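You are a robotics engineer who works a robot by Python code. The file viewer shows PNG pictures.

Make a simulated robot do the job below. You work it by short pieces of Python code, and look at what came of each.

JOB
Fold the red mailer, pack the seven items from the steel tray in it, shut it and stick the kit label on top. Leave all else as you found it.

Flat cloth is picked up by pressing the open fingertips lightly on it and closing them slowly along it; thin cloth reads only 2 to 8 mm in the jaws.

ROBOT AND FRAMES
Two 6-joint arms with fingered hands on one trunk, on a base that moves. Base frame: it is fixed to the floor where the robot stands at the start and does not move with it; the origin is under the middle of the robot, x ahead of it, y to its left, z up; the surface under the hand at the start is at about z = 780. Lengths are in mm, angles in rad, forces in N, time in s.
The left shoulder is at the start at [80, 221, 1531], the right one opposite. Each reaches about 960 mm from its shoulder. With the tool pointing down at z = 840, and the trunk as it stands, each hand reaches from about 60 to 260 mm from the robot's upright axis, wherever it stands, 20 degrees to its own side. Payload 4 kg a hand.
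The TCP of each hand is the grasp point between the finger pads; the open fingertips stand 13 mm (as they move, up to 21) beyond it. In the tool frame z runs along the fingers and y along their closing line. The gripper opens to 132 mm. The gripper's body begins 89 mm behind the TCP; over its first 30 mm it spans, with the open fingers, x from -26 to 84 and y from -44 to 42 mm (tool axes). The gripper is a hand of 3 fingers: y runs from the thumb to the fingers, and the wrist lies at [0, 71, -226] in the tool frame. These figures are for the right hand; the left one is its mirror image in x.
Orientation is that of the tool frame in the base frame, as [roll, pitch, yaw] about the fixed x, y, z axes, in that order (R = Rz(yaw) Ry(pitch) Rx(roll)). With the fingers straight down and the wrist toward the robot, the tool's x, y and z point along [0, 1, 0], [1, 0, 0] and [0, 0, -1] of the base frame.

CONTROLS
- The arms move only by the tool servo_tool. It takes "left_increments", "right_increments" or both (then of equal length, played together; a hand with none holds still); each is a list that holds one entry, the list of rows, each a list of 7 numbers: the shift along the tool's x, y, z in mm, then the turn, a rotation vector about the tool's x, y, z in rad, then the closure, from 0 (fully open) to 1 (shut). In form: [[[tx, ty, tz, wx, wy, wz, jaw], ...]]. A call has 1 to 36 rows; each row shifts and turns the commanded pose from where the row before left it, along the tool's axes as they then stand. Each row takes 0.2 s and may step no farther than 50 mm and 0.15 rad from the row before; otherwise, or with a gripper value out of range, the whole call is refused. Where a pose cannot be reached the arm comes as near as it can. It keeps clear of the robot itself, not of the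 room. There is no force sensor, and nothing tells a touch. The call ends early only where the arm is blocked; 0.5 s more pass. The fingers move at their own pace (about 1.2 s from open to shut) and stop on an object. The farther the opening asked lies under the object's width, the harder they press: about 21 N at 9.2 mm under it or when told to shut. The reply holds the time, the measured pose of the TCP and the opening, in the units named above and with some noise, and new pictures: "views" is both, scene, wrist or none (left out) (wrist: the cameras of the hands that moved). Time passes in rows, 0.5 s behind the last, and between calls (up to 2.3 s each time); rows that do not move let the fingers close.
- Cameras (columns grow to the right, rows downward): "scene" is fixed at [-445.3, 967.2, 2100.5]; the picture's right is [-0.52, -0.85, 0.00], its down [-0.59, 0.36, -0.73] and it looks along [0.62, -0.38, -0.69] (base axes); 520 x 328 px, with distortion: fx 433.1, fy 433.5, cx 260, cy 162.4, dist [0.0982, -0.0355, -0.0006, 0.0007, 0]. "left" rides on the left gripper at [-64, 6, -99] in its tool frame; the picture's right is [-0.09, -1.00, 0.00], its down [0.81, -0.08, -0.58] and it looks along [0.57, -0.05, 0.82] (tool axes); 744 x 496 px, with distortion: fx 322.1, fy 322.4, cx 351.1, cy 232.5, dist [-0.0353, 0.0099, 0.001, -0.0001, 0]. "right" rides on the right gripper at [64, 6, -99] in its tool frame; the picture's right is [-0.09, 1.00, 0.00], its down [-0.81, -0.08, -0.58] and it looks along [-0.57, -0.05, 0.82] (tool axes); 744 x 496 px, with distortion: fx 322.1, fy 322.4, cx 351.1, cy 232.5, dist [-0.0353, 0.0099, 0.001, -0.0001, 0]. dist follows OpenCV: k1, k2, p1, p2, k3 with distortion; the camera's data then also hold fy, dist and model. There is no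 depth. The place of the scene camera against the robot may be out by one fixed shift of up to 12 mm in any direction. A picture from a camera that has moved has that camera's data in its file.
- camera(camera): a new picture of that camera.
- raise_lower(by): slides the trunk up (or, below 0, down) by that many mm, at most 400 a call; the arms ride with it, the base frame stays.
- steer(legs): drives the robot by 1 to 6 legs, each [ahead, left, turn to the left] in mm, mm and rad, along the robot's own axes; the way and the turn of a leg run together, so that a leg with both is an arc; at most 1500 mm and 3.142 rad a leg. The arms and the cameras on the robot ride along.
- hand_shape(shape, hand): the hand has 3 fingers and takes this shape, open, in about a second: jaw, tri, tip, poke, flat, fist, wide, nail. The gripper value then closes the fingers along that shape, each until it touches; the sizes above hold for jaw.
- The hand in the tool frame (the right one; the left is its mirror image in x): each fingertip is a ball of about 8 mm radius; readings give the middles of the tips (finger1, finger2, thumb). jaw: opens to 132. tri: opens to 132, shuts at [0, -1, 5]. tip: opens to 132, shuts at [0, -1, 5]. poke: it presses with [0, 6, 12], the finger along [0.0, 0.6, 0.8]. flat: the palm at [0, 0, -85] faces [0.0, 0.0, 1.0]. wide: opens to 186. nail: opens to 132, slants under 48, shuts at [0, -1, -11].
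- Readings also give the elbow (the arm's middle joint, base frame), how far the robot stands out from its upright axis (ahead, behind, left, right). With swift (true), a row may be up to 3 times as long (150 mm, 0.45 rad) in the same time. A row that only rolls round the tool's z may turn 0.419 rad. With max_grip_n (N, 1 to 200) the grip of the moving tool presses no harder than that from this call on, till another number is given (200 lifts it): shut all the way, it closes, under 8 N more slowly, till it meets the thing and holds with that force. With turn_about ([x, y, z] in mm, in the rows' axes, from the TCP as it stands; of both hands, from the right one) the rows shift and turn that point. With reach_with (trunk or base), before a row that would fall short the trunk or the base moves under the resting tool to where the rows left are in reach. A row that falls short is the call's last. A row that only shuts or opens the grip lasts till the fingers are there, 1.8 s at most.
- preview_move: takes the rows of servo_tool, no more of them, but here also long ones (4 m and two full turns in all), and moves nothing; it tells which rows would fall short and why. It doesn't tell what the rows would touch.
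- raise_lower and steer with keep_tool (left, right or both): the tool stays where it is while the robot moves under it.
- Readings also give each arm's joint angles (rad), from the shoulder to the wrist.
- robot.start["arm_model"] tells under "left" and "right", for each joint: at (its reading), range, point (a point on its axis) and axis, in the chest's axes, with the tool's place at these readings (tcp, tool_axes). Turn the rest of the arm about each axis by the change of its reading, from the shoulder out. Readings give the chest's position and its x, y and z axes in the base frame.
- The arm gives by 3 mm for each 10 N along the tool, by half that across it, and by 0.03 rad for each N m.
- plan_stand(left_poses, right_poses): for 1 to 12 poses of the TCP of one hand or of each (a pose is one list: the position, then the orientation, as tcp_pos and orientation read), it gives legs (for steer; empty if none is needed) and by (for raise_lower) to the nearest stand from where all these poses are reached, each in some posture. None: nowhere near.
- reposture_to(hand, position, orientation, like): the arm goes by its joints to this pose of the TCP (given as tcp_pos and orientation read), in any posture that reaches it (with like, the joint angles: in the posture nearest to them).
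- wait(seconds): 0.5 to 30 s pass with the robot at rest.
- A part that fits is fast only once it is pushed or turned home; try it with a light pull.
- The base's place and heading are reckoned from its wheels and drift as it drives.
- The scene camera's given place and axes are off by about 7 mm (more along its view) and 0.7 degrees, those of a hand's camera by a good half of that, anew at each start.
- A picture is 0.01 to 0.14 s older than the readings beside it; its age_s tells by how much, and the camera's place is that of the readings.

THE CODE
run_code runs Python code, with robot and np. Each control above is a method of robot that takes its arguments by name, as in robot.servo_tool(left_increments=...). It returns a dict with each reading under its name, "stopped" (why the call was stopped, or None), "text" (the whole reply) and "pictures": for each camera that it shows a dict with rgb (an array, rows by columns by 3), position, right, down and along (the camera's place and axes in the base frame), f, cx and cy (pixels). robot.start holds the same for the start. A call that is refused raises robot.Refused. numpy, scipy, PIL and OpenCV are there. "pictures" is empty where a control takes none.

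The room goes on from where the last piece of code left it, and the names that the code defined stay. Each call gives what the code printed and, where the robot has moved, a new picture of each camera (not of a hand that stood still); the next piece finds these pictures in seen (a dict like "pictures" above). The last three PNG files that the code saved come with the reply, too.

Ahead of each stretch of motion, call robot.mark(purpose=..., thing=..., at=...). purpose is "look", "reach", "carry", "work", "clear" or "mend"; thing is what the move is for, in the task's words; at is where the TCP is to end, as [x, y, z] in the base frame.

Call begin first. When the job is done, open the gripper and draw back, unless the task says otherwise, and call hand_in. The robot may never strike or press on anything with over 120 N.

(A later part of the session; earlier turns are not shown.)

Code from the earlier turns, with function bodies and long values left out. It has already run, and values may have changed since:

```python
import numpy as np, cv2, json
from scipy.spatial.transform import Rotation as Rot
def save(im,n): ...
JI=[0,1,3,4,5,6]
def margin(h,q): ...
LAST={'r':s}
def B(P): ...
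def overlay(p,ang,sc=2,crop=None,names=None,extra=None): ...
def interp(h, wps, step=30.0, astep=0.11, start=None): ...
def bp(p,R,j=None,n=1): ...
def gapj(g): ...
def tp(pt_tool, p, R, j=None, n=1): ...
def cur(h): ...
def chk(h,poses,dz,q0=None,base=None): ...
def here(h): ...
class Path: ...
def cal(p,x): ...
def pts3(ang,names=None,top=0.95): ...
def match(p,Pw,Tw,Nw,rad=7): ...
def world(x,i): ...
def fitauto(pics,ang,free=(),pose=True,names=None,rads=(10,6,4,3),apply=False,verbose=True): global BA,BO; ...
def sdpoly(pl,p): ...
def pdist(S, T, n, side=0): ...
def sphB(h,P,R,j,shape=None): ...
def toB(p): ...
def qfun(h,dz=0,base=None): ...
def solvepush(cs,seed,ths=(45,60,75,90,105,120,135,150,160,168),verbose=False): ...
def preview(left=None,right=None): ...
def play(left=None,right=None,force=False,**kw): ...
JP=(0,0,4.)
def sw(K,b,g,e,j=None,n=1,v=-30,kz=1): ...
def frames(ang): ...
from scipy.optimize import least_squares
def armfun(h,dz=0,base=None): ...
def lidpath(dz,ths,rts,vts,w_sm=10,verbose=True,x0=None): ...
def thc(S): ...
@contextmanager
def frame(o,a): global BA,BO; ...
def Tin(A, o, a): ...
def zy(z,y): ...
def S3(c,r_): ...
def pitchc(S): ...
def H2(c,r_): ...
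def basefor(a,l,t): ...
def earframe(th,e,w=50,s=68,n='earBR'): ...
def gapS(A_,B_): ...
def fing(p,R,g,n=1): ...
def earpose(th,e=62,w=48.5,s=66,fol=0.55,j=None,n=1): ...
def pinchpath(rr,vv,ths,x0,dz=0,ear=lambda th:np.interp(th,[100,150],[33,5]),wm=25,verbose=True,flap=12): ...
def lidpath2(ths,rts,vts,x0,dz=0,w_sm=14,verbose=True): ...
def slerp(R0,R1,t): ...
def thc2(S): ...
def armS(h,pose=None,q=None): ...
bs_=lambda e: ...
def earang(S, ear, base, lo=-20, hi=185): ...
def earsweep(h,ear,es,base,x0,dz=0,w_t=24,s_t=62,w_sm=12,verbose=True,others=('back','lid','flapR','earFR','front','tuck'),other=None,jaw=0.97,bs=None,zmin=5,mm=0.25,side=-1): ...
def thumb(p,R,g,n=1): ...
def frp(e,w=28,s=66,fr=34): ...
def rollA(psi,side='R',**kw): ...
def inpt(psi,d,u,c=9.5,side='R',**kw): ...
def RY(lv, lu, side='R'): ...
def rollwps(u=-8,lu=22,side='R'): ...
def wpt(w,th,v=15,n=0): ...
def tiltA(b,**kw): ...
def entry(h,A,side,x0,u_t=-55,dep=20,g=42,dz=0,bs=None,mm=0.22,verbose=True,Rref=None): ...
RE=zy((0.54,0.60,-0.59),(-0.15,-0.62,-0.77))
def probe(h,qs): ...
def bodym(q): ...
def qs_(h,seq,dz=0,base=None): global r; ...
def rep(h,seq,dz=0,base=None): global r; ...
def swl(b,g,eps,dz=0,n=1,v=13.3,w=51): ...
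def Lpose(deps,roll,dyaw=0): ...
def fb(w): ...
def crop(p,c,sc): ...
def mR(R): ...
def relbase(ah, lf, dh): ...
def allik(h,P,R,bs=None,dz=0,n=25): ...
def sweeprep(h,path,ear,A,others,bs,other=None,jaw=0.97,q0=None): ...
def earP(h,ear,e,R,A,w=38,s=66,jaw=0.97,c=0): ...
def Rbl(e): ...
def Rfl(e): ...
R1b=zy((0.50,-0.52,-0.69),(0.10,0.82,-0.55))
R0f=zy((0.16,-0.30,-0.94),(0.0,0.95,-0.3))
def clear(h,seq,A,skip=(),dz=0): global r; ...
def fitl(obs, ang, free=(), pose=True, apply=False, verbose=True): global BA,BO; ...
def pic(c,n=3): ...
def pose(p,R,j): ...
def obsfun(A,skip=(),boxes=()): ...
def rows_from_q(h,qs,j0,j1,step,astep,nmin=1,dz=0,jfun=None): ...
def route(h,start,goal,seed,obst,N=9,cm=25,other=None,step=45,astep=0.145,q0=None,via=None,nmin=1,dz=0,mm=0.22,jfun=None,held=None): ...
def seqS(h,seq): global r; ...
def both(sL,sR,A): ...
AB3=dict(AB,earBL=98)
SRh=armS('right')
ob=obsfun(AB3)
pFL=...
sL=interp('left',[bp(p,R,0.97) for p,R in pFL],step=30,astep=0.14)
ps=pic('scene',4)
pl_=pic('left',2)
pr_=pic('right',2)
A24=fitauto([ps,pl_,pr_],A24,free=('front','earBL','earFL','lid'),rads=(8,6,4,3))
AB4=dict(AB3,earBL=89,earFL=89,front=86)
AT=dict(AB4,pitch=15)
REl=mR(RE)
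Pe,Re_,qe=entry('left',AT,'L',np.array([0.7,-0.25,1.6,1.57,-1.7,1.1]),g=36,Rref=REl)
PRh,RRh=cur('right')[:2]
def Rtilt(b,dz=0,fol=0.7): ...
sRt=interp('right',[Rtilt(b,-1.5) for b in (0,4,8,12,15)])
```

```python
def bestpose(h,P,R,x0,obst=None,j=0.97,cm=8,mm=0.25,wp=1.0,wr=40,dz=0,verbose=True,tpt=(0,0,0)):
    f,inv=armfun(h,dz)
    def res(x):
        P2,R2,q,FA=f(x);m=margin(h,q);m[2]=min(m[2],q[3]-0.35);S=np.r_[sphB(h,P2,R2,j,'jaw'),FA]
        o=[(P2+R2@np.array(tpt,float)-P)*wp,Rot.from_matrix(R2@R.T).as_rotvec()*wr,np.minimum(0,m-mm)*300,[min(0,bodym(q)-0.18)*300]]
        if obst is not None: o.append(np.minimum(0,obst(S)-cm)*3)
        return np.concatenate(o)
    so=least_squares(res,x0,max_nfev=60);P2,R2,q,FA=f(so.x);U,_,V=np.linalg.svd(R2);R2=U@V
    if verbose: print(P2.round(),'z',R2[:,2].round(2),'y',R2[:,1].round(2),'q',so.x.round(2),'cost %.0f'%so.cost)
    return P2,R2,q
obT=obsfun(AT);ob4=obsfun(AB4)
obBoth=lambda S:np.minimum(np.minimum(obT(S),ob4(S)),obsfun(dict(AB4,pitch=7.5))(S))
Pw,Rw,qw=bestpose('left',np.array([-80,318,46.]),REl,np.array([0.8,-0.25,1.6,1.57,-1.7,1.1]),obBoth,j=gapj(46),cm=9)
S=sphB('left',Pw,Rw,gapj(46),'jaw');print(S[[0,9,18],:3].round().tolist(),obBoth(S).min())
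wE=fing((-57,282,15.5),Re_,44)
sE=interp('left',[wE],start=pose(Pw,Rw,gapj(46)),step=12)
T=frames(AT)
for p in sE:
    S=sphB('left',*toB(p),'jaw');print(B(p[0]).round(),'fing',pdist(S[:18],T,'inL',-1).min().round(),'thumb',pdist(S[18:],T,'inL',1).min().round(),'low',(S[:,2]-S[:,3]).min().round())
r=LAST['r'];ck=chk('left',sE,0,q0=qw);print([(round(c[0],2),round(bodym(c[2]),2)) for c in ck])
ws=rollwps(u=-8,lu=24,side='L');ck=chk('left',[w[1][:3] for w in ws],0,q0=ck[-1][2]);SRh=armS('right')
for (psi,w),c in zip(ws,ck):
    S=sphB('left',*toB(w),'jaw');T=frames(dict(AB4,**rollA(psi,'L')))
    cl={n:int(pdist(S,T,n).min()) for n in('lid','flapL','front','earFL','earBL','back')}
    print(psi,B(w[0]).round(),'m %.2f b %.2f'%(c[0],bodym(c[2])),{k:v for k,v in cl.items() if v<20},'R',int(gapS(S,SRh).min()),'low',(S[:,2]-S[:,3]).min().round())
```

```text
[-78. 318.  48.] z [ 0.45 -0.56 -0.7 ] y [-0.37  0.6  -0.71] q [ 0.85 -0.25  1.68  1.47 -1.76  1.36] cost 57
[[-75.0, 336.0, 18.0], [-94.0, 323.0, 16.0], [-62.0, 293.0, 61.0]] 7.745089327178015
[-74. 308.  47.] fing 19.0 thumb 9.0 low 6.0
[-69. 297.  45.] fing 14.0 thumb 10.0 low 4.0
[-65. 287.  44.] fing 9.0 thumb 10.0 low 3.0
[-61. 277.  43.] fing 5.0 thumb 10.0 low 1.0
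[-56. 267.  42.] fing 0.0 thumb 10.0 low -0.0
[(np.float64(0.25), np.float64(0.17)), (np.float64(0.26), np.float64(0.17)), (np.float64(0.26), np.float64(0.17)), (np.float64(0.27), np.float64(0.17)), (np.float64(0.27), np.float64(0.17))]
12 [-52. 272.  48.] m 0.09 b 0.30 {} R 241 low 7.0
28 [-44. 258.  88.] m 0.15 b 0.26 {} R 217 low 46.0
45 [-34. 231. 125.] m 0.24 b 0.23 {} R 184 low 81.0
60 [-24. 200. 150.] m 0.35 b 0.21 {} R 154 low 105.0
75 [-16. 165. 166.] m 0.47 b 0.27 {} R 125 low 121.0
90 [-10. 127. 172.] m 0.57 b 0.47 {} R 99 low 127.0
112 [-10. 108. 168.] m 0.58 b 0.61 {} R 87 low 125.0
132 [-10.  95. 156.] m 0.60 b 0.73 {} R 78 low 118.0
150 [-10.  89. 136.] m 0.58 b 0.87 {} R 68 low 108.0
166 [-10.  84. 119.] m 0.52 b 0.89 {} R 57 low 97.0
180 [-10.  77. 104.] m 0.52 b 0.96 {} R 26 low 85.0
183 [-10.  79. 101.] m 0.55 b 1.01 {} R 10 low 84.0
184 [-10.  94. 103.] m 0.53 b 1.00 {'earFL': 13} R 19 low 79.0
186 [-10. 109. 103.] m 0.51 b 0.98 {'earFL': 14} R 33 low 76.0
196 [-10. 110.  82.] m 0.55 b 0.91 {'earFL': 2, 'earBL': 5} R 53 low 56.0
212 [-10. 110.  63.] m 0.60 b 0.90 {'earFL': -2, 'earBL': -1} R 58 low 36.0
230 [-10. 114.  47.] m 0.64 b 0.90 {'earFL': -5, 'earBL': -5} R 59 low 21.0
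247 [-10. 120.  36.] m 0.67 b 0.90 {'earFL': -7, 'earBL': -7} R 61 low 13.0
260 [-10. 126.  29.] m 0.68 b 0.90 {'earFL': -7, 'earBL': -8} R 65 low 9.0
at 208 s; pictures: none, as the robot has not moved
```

```python
PRh=PRh*[1,1,0]+[0,0,46.5]
PL,RL=cur('left')[:2]
sL=interp('left',[bp(PL+[-3,-1,0],RL,0.97),bp((-36,88,58),RL,0.97),bp((-24,106,92),slerp(RL,Rw,0.15),0.97)],step=40)
sL+=route('left',sL[-1],pose(Pw,Rw,gapj(46)),qw,ob4,N=7,via=[(-35,170,118),(-65,270,95)],cm=18,other=lambda x:SRh,step=36)
bs=[0,4,8,12,16]
sR=here('right')*(len(sL)-3)+[Rtilt(b)[:3] for b in bs]
rep('left',sL);rep('right',sR)
for i in range(len(sR)):
    b=([0]*(len(sL)-3)+bs)[i];p=sL[min(i,len(sL)-1)];S=sphB('left',*toB(p),'jaw');print(i,b,B(p[0]).round(),obsfun(dict(AB4,pitch=b))(S).min().round())
```

```text
left 11 rows; margin 0.24 (row 10, joint 4) body 0.17 (row 10) low 8
right 13 rows; margin 0.28 (row 12, joint 5) body 0.80 (row 0) low 28
0 0 [-62.  71.  49.] -10.0
1 0 [-36.  88.  58.] -9.0
2 0 [-30.  97.  75.] -9.0
3 0 [-24. 106.  92.] -1.0
4 0 [-28. 127. 119.] 16.0
5 0 [-36. 161. 117.] 24.0
6 0 [-44. 193. 105.] 38.0
7 0 [-52. 225.  91.] 58.0
8 0 [-61. 256.  77.] 40.0
9 4 [-69. 287.  62.] 10.0
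10 8 [-78. 318.  48.] 8.0
11 12 [-78. 318.  48.] 8.0
12 16 [-78. 318.  48.] 6.0
at 208 s; pictures: none, as the robot has not moved
```

```python
sR=here('right')*(len(sL)-2)+[Rtilt(b)[:3] for b in bs]
robot.mark(purpose='reach',thing='left side panel of the red mailer',at=sL[-1][0].round().tolist())
r=play(left=sL,right=sR)
ps=pic('scene',4);pl_=pic('left',2);pr_=pic('right',2)
A25=dict(AB4,pitch=16)
A25=fitauto([ps,pl_,pr_],A25,free=('pitch','front','earBL','earFL','lid','outL'),rads=(12,8,6,4,3))
save(overlay(pl_,A25,2),'l.png');save(overlay(pr_,A25,2),'r.png');save(overlay(ps,A25,5,crop=(200,70,340,245)),'s.png')
```

```text
left rows 11 min margin 0.24 at 10 end 0.24 q [ 0.85 -0.25  0.    1.68  1.47 -1.76  1.36]
right rows 14 min margin 0.28 at 13 end 0.28 q [-0.48 -0.11  0.    2.08 -0.23 -1.46 -2.72]
t 211.5 stopped None chest [170.3, 88.4, 1388.5] base [171.3, 84.8, 0.368]
left box [-80.7 318.3  49. ] err [-2.3  0.4  1.3] rerr [-0.    -0.005 -0.004] gap 45.0 marg [1.   0.89 0.87 1.39 0.23 1.65]
   tips tool [[-11.8, 30.2, 5.6], [10.8, 31.0, 6.4], [-0.1, -31.8, 4.4]] box [[-79.5, 339.9, 24.3], [-97.8, 326.9, 21.6], [-67.1, 296.9, 68.7]]
right box [-75.8 -16.7  98. ] err [0.6 1.3 1.1] rerr [0.002 0.    0.004] gap 2.0 marg [1.38 1.03 0.47 2.63 0.54 0.28]
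   tips tool [[11.8, 6.1, 3.3], [-11.7, 5.6, 4.7], [-0.1, -8.7, 3.2]] box [[-82.3, -28.5, 95.6], [-82.1, -5.0, 94.2], [-67.7, -16.5, 93.6]]
fit BO [632.1 217.  780. ] BA 0.3988 {'pitch': 16.0, 'front': 84.2, 'earBL': 88.0, 'earFL': 85.3, 'lid': 1.0, 'outL': 1.0} n [193, 72, 58] med 0.33
at 212 s; pictures: scene, right, left, l.png, r.png, s.png
```

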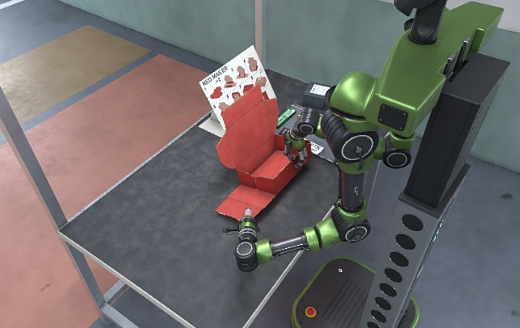

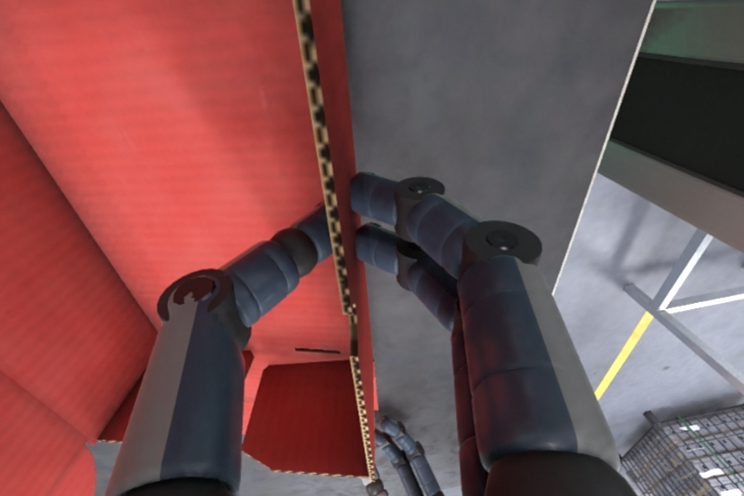

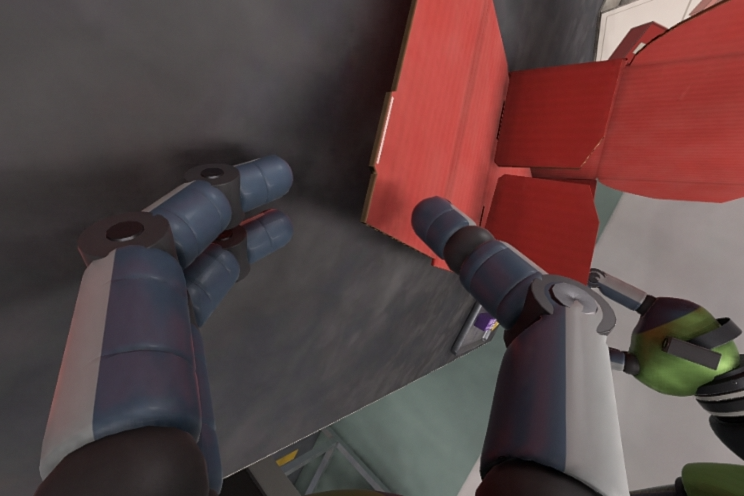

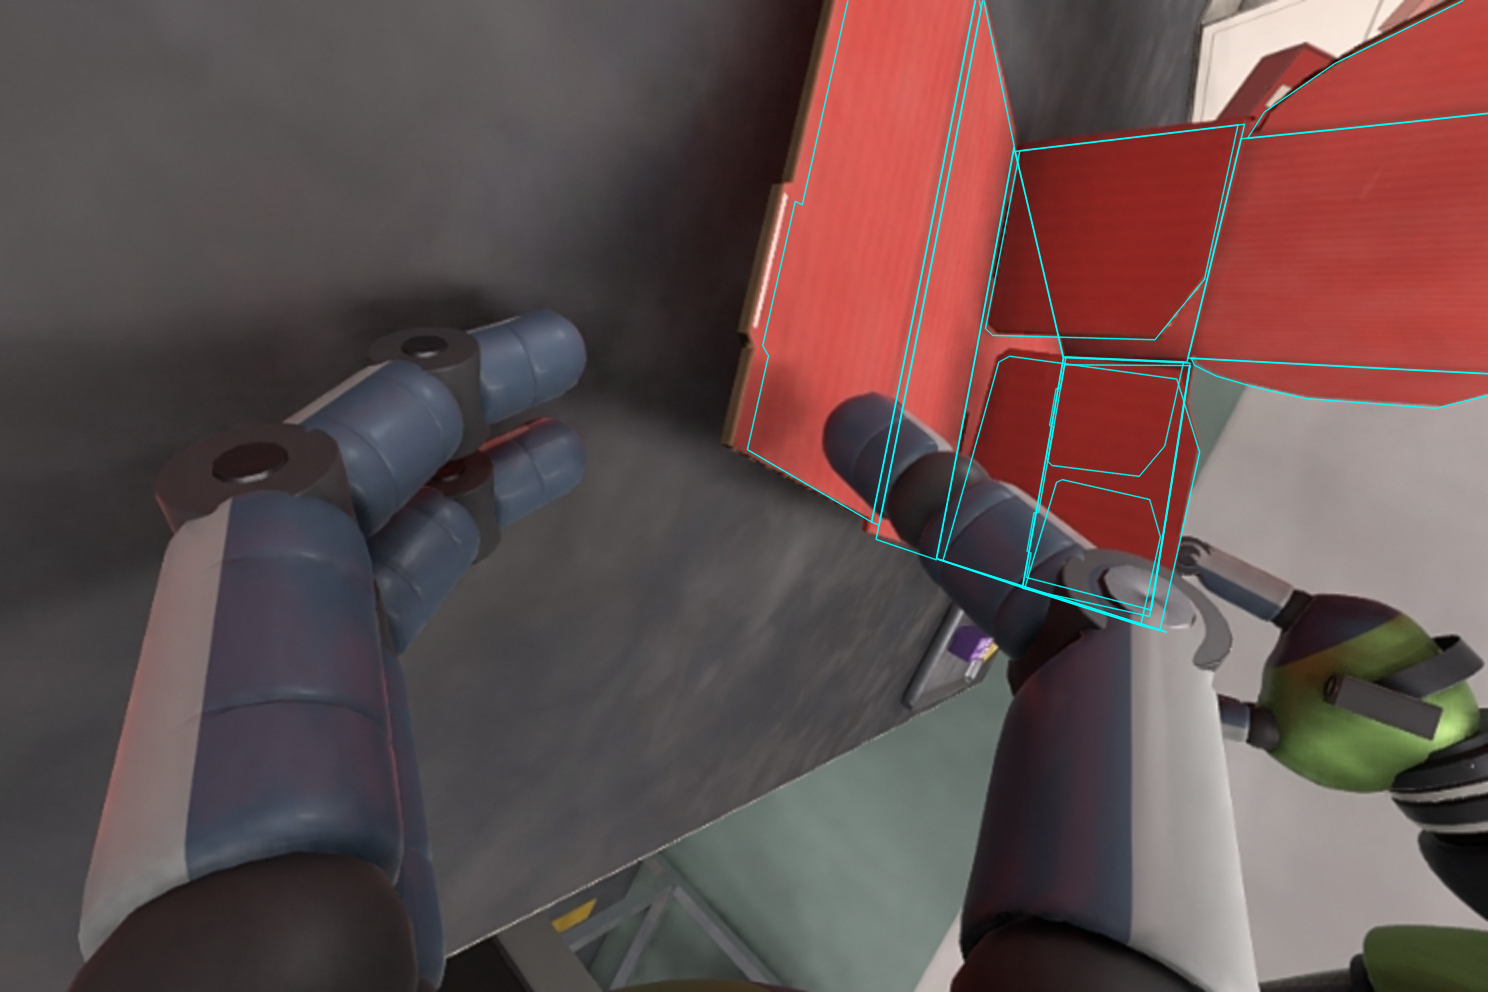

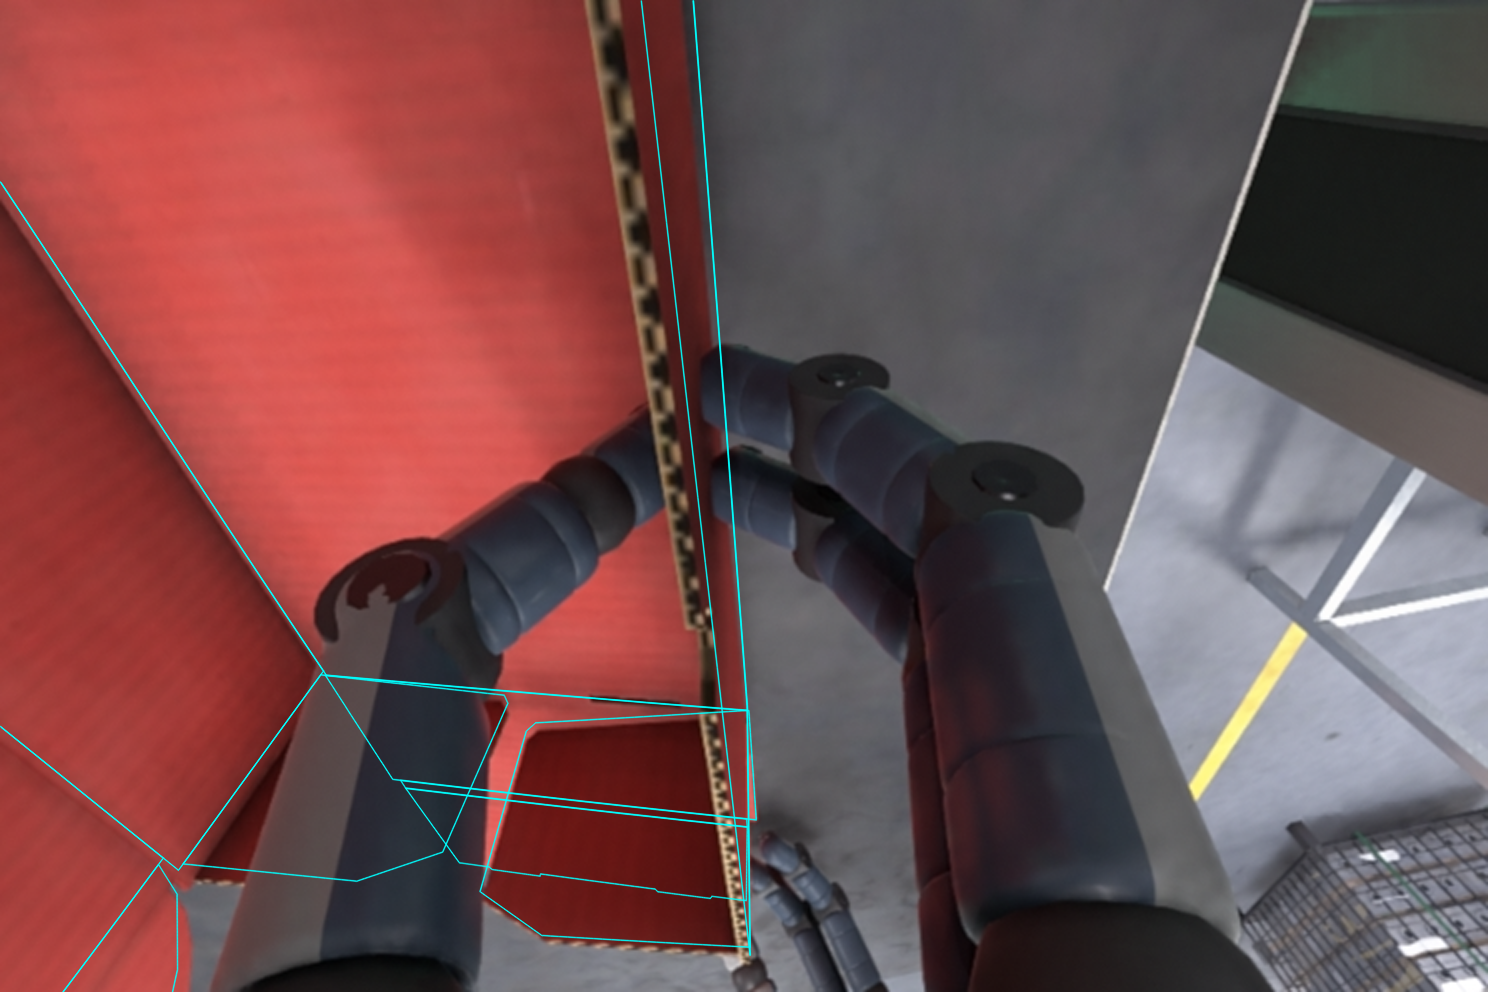

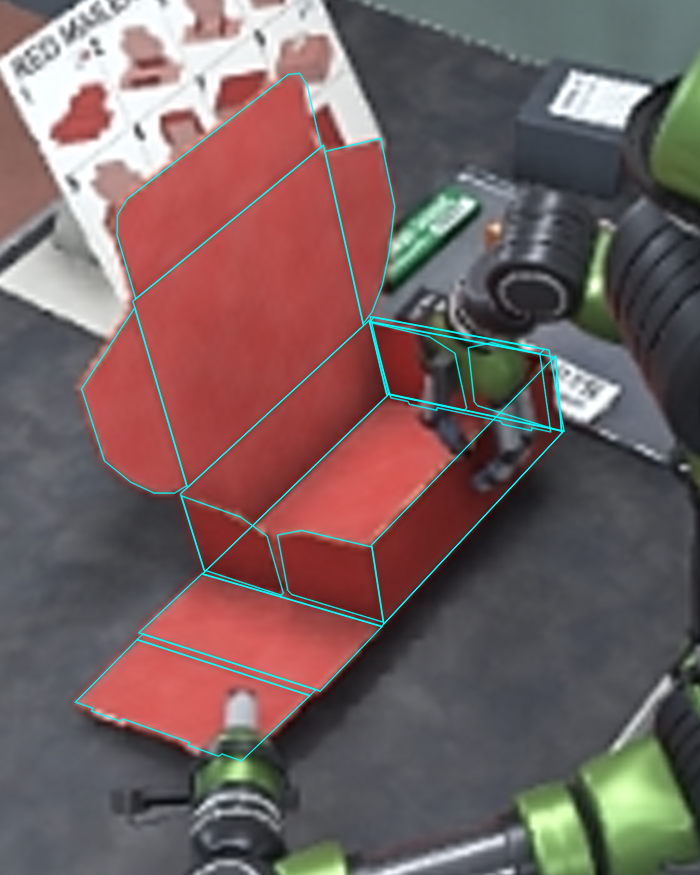

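```python
wE=fing((-57,285,17.0),Re_,44)
sL=interp('left',[wE],step=14)
robot.mark(purpose='reach',thing='left side panel of the red mailer',at=sL[-1][0].round().tolist())
n0=len(sL)
sR=here('right')*n0+[Rtilt(b,dz)[:3] for b,dz in((12,0),(8,0),(4,0),(0,-1),(0,-5))]
sL+=[sL[-1]]*3
wl=[fing(inpt(14,58,-52,side='L'),slerp(Re_,RY(48,30,'L'),0.5),44,2),fing(inpt(28,57,-44,side='L'),RY(48,29,'L'),46),fing(inpt(42,55,-34,side='L'),RY(47,26,'L'),50)]
sL+=interp('left',wl,start=sL[-1],step=24)
rep('left',sL);rep('right',sR)
r=play(left=sL[:n0],right=sR[:n0])
robot.mark(purpose='work',thing='left side panel of the red mailer',at=sL[-1][0].round().tolist())
r=play(left=sL[n0:],right=sR[n0:])
ps=pic('scene',4);pl_=pic('left',2);pr_=pic('right',2)
A26=dict(AB4,outL=42,earFL=86)
A26=fitauto([ps,pl_,pr_],A26,free=('pitch','roll','front','earBL','earFL','lid','outL','inL'),rads=(12,8,6,4,3))
save(overlay(pl_,A26,2),'l.png');save(overlay(pr_,A26,2),'r.png');save(overlay(ps,A26,5,crop=(200,70,340,245)),'s.png')
```

```text
left 13 rows; margin 0.20 (row 10, joint 4) body 0.16 (row 1) low 1
right 9 rows; margin 0.28 (row 0, joint 5) body 0.80 (row 8) low 28
left rows 4 min margin 0.25 at 0 end 0.26 q [ 0.72 -0.25  0.    1.57  1.6  -1.74  1.06]
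right rows 4 min margin 0.28 at 0 end 0.28 q [-0.48 -0.11  0.    2.08 -0.23 -1.47 -2.72]
t 213.5 stopped None chest [170.2, 88.3, 1388.5] base [171.4, 84.8, 0.368]
left box [-57.4 270.2  46.4] err [-1.3  0.3  3. ] rerr [-0.001 -0.001  0.001] gap 43.4 marg [1.13 0.89 0.98 1.26 0.25 1.94]
   tips tool [[-11.6, 30.5, 5.9], [12.2, 30.3, 6.3], [-0.1, -30.7, 4.1]] box [[-48.3, 290.9, 22.1], [-67.6, 278.5, 15.8], [-51.2, 249.2, 68.3]]
right box [-75.9 -16.7  97.9] err [0.5 1.3 1. ] rerr [0.002 0.    0.004] gap 1.9 marg [1.38 1.03 0.47 2.63 0.54 0.28]
   tips tool [[11.8, 6.1, 3.3], [-11.7, 5.6, 4.7], [-0.1, -8.7, 3.2]] box [[-82.4, -28.5, 95.5], [-82.2, -5.0, 94.1], [-67.8, -16.6, 93.5]]
left rows 9 min margin 0.20 at 6 end 0.25 q [ 0.55 -0.22  0.    1.81  1.57 -1.75  1.29]
right rows 5 min margin 0.31 at 0 end 0.48 q [-0.58 -0.3   0.    2.05 -0.41 -1.12 -2.52]
t 216.7 stopped None chest [169.2, 85.3, 1389.3] base [171.4, 84.9, 0.368]
left box [-37.  234.9 119.4] err [-0.8 -0.3  0.6] rerr [-0.    -0.005  0.002] gap 49.9 marg [1.31 0.93 0.75 1.28 0.25 1.72]
   tips tool [[-11.9, 32.1, 4.5], [12.4, 33.7, 4.9], [0.5, -34.0, 3.7]] box [[-24.2, 257.6, 96.7], [-45.9, 250.6, 88.0], [-35.8, 209.2, 141.9]]
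right box [-96.6 -17.1  47.3] err [-0.4  0.9  5.8] rerr [ 0.002 -0.007 -0.002] gap 2.4 marg [1.27 0.84 0.49 2.44 0.88 0.49]
   tips tool [[11.8, 6.1, 3.3], [-11.7, 5.6, 4.7], [-0.1, -8.7, 3.2]] box [[-102.5, -28.9, 43.7], [-101.9, -5.4, 42.3], [-87.7, -17.1, 44.6]]
fit BO [638.5 214.7 780. ] BA 0.3941 {'pitch': -0.6, 'roll': -0.6, 'front': 80.1, 'earBL': 98.2, 'earFL': 82.5, 'lid': -7.0, 'outL': 34.0, 'inL': 20.4} n [205, 110, 21] med 0.3
at 217 s; pictures: scene, right, left, l.png, r.png, s.png
```

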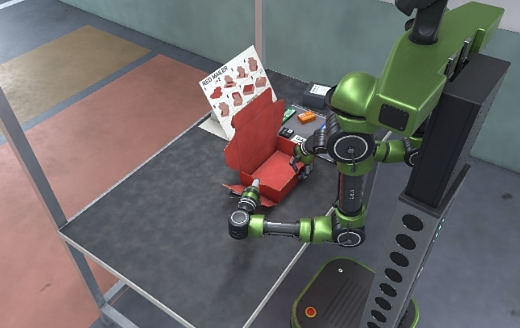

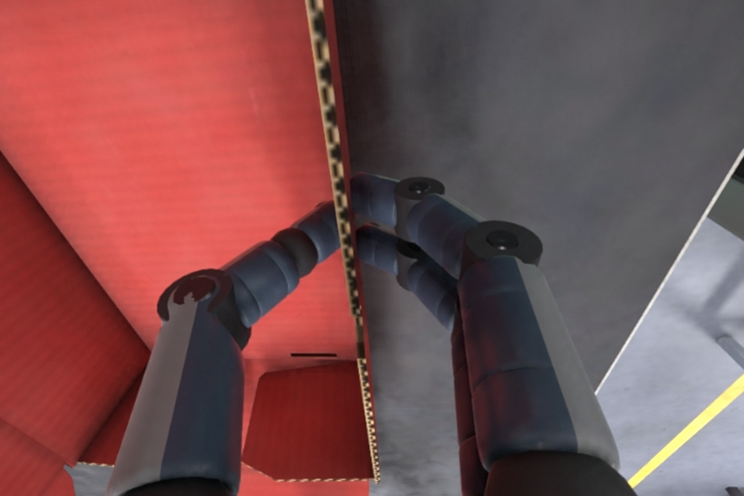

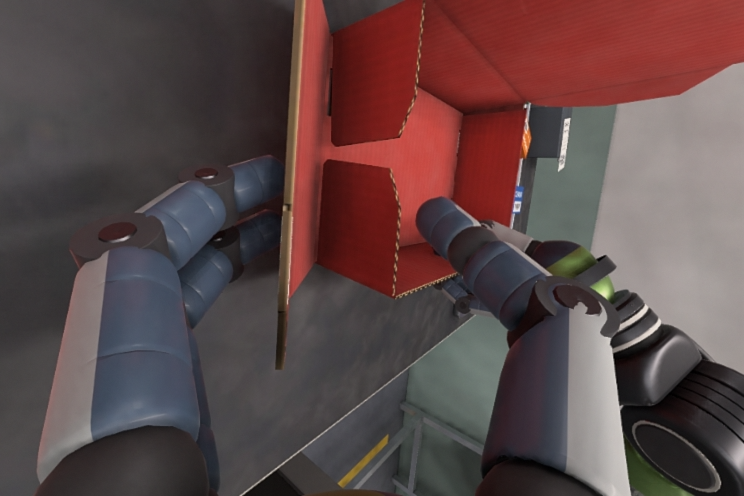

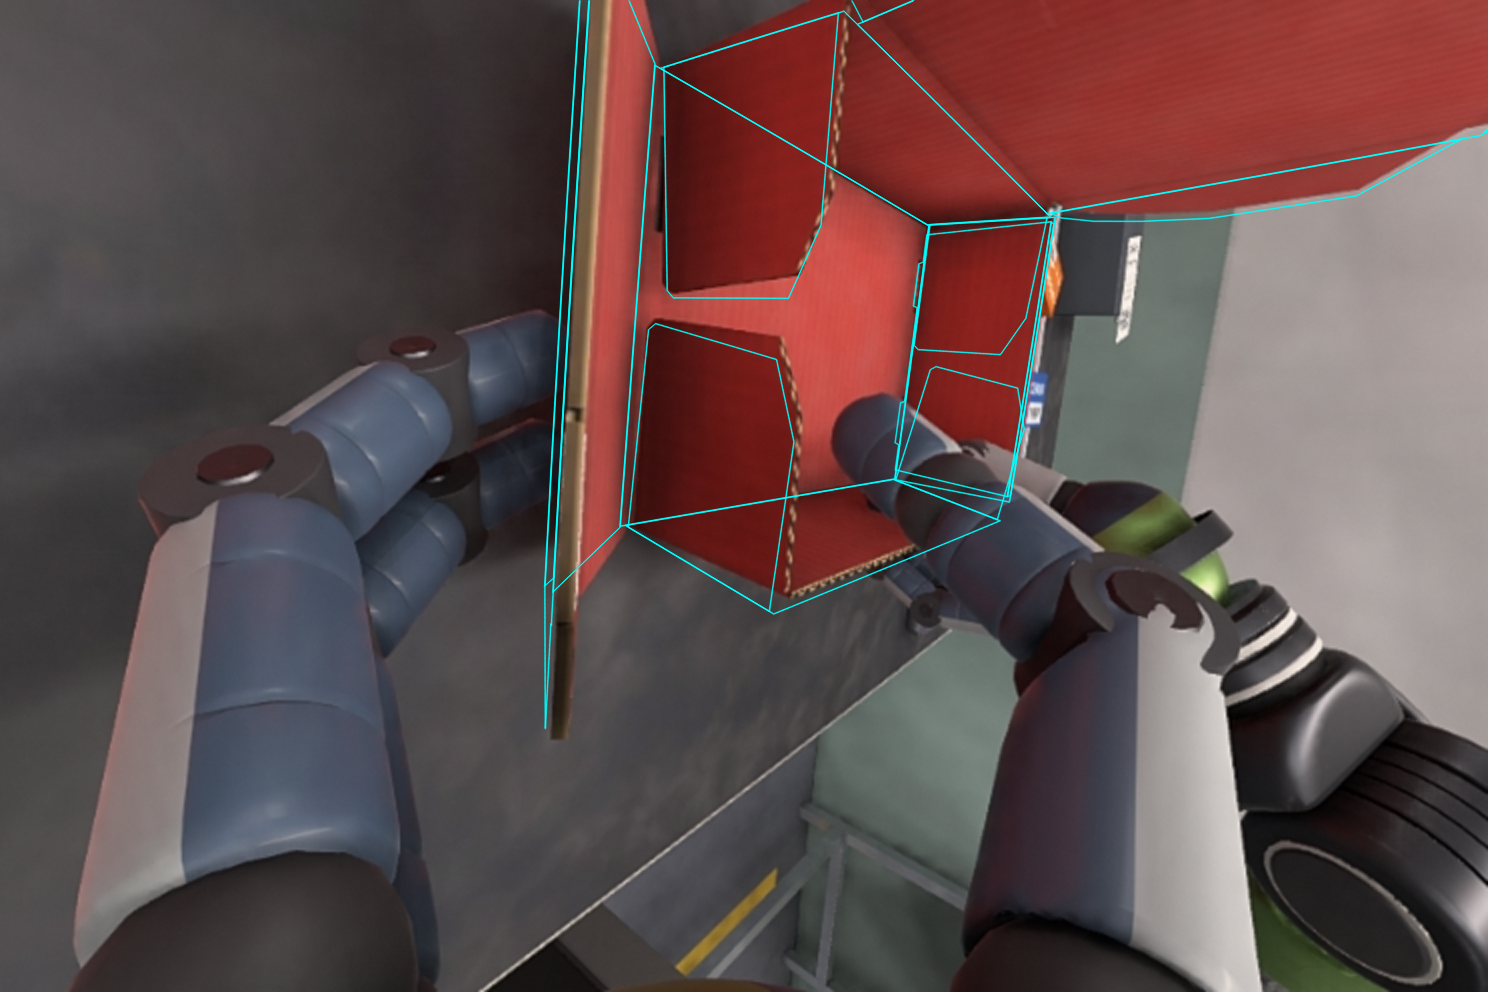

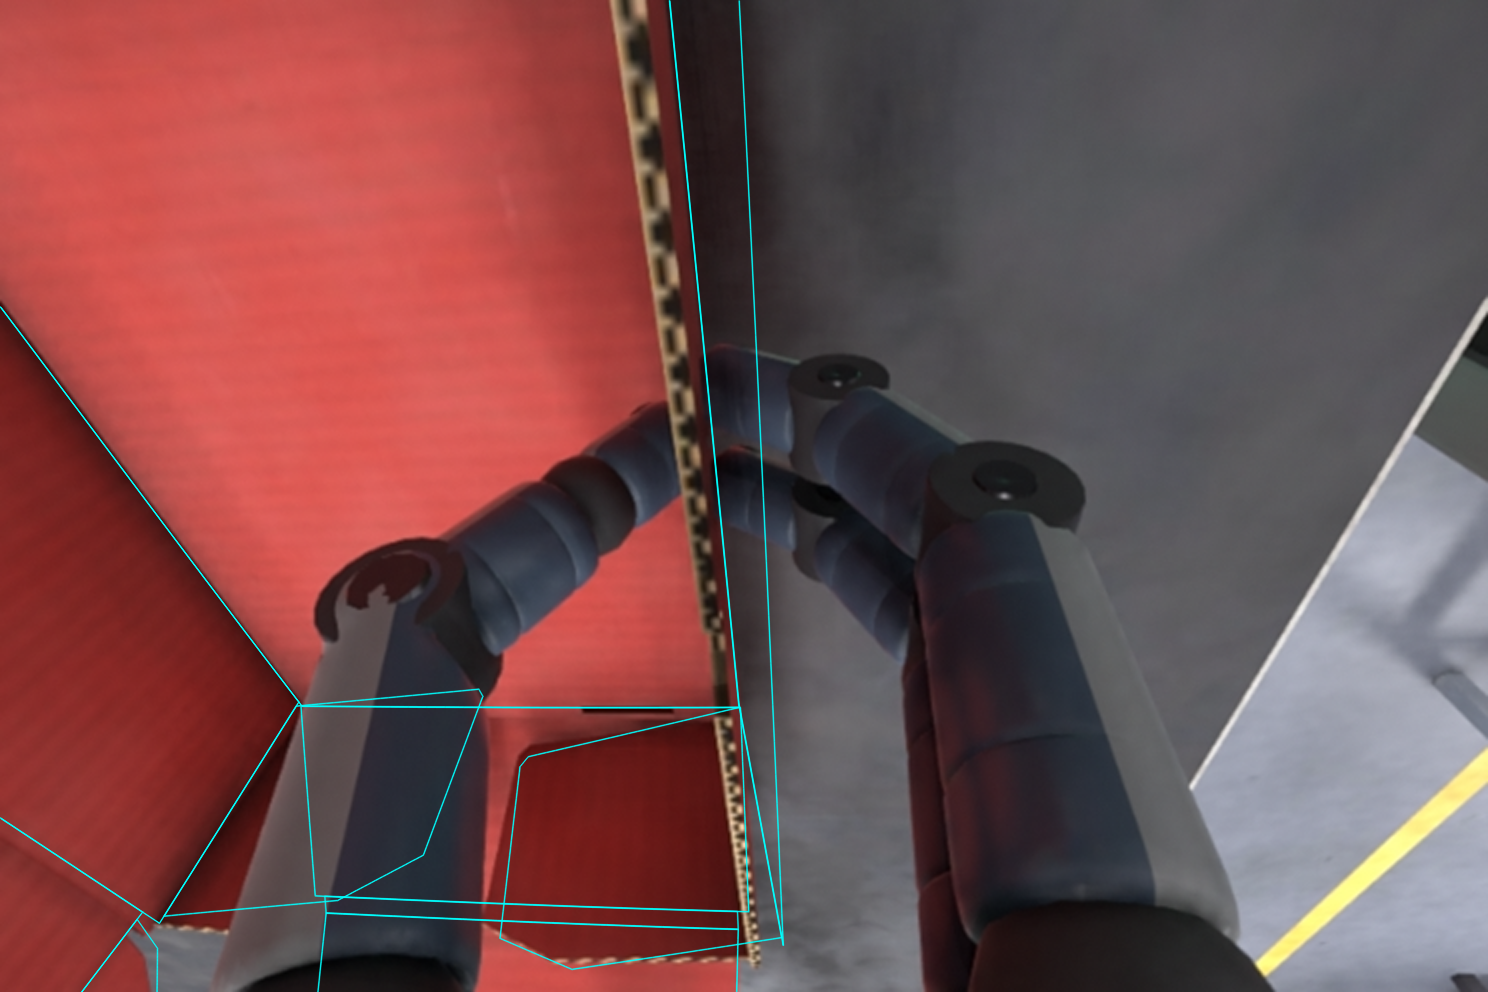

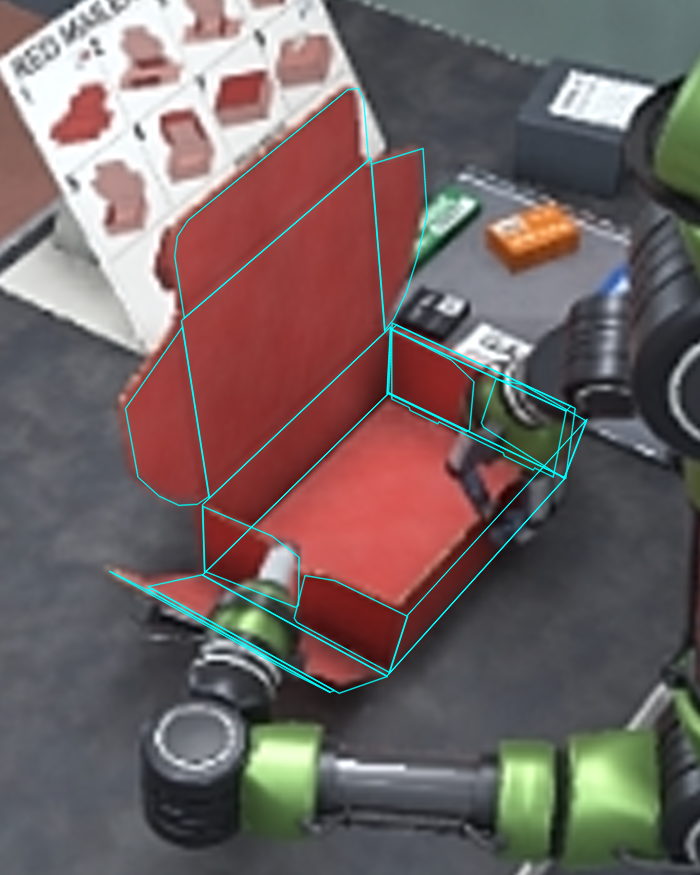

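```python
A26=fitauto([ps,pl_,pr_],dict(AB4,outL=35,stripL=10,inL=10,earFL=86,back=86,lid=-3),free=('back','front','earBL','earFL','lid','outL','inL'),rads=(8,6,4,3))
U0=8
st1=[(58,47,53,54,-24,24),(74,46,55,53,-14,22),(90,45,55,52,-4,20),(112,45,50,50,2,18),(132,42,36,49,6,16),(150,28,14,47,8,14),(165,13,4,47,8,13),(178,3,4,47,8,12)]
w1=[fing(inpt(psi,d,u,c=10,side='L'),RY(lv,lu,'L'),g) for psi,lv,g,d,u,lu in st1]
st2=[(183,-9,8,66),(184,-11,38,66),(186,-10,69,66),(196,2,67,66),(210,4,61,66),(228,3,49,66),(246,1,33,64),(259,0,20,62),(270,0,4,60)]
w2=[thumb(inpt(psi,d,U0,side='L'),RY(lv,12,'L'),g) for psi,lv,g,d in st2]
r=LAST['r'];ws=list(zip([s[0] for s in st1+st2],w1+w2));ck=chk('left',[w[1][:3] for w in ws],0);SRh=armS('right')
for (psi,w),c in zip(ws,ck):
    S=np.r_[sphB('left',*toB(w),'jaw'),armfun('left')[0](c[2][JI])[3]];T=frames(dict(AB4,**rollA(psi,'L')))
    cl={n:int(pdist(S,T,n).min()) for n in('lid','flapL','front','back','tuck')};g=gapS(S,SRh)
    print(psi,B(w[0]).round(),'m %.2f b %.2f'%(c[0],bodym(c[2])),{k:v for k,v in cl.items() if v<25},'R',int(g.min()),np.unravel_index(g.argmin(),g.shape),'low',(S[:,2]-S[:,3]).min().round())
```

```text
fit BO [632. 214. 780.] BA 0.3905 {'back': 85.0, 'front': 85.1, 'earBL': 89.2, 'earFL': 84.8, 'lid': -0.8, 'outL': 36.6, 'inL': 9.0} n [205, 115, 33] med 0.26
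58 [-26. 205. 147.] m 0.33 b 0.22 {} R 158 (np.int64(18), np.int64(29)) low 102.0
74 [-16. 167. 165.] m 0.43 b 0.28 {} R 127 (np.int64(18), np.int64(29)) low 120.0
90 [ -6. 128. 172.] m 0.53 b 0.50 {} R 101 (np.int64(18), np.int64(29)) low 127.0
112 [  0. 109. 169.] m 0.56 b 0.67 {} R 94 (np.int64(18), np.int64(29)) low 126.0
132 [  5.  95. 156.] m 0.58 b 0.83 {} R 90 (np.int64(21), np.int64(29)) low 119.0
150 [  7.  89. 134.] m 0.58 b 1.03 {} R 81 (np.int64(23), np.int64(29)) low 109.0
165 [  7.  83. 119.] m 0.55 b 1.07 {} R 69 (np.int64(23), np.int64(28)) low 100.0
178 [  7.  78. 107.] m 0.52 b 1.11 {'lid': 23} R 55 (np.int64(28), np.int64(29)) low 90.0
183 [  7.  79. 102.] m 0.46 b 1.16 {'lid': 23} R 39 (np.int64(29), np.int64(29)) low 85.0
184 [  7.  94. 104.] m 0.42 b 1.16 {'lid': 23} R 45 (np.int64(29), np.int64(29)) low 79.0
186 [  7. 109. 103.] m 0.42 b 1.14 {'lid': 23} R 57 (np.int64(29), np.int64(29)) low 75.0
196 [  7. 110.  82.] m 0.52 b 1.08 {'lid': 23, 'flapL': 24} R 74 (np.int64(28), np.int64(29)) low 57.0
210 [  7. 110.  65.] m 0.57 b 1.07 {'lid': 23, 'flapL': 23} R 77 (np.int64(29), np.int64(29)) low 38.0
228 [  7. 114.  47.] m 0.60 b 1.06 {'lid': 23, 'flapL': 23} R 78 (np.int64(29), np.int64(29)) low 22.0
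246 [  7. 123.  35.] m 0.61 b 1.06 {'lid': 23, 'flapL': 23} R 81 (np.int64(29), np.int64(29)) low 13.0
259 [  7. 129.  30.] m 0.61 b 1.06 {'lid': 24, 'flapL': 23} R 85 (np.int64(29), np.int64(29)) low 10.0
270 [  7. 133.  28.] m 0.61 b 1.05 {'flapL': 23} R 88 (np.int64(29), np.int64(29)) low 12.0
at 217 s; pictures: none, as the robot has not moved
```

```python
BO,BA=np.array([632.5,213.6,780.]),0.392
w1=[fing(inpt(psi,d,u,c=10,side='L'),RY(lv,lu,'L'),g) for psi,lv,g,d,u,lu in st1]
sL=interp('left',w1[:7],step=22,astep=0.1);rep('left',sL)
robot.mark(purpose='work',thing='left side panel of the red mailer',at=sL[-1][0].round().tolist())
r=play(left=sL)
ps=pic('scene',4);pl_=pic('left',2);pr_=pic('right',2)
A27=dict(AB4,outL=90,stripL=50,inL=25,back=86,front=86,earFL=90,earBL=90,lid=-1)
A27=fitauto([ps,pl_,pr_],A27,free=('back','front','lid','outL','stripL','inL'),rads=(10,8,6,4,3))
save(overlay(pl_,A27,2),'l.png');save(overlay(pr_,A27,2),'r.png');save(overlay(ps,A27,5,crop=(200,70,340,245)),'s.png')
```

```text
left 14 rows; margin 0.29 (row 0, joint 4) body 0.21 (row 0) low 88
left rows 14 min margin 0.29 at 0 end 0.55 q [-0.19 -0.03  0.    1.95  0.84 -1.46  1.84]
t 220.1 stopped None chest [169.5, 85.2, 1389.3] base [171.4, 84.8, 0.368]
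left box [  5.7  82.6 120.1] err [-1.2 -0.9  0.8] rerr [-0.003 -0.003 -0.   ] gap 12.2 marg [1.67 1.11 0.59 2.02 0.55 1.16]
   tips tool [[-11.9, 5.4, 1.6], [11.5, 6.8, 1.4], [0.4, -3.6, -1.5]] box [[17.6, 88.1, 120.0], [-5.2, 88.3, 114.7], [5.0, 79.4, 122.3]]
fit BO [631.6 214.8 780. ] BA 0.3984 {'back': 84.8, 'front': 84.8, 'lid': -0.8, 'outL': 92.0, 'stripL': 22.9, 'inL': 52.7} n [171, 46, 47] med 0.27
at 220 s; pictures: scene, left, l.png, r.png, s.png
```

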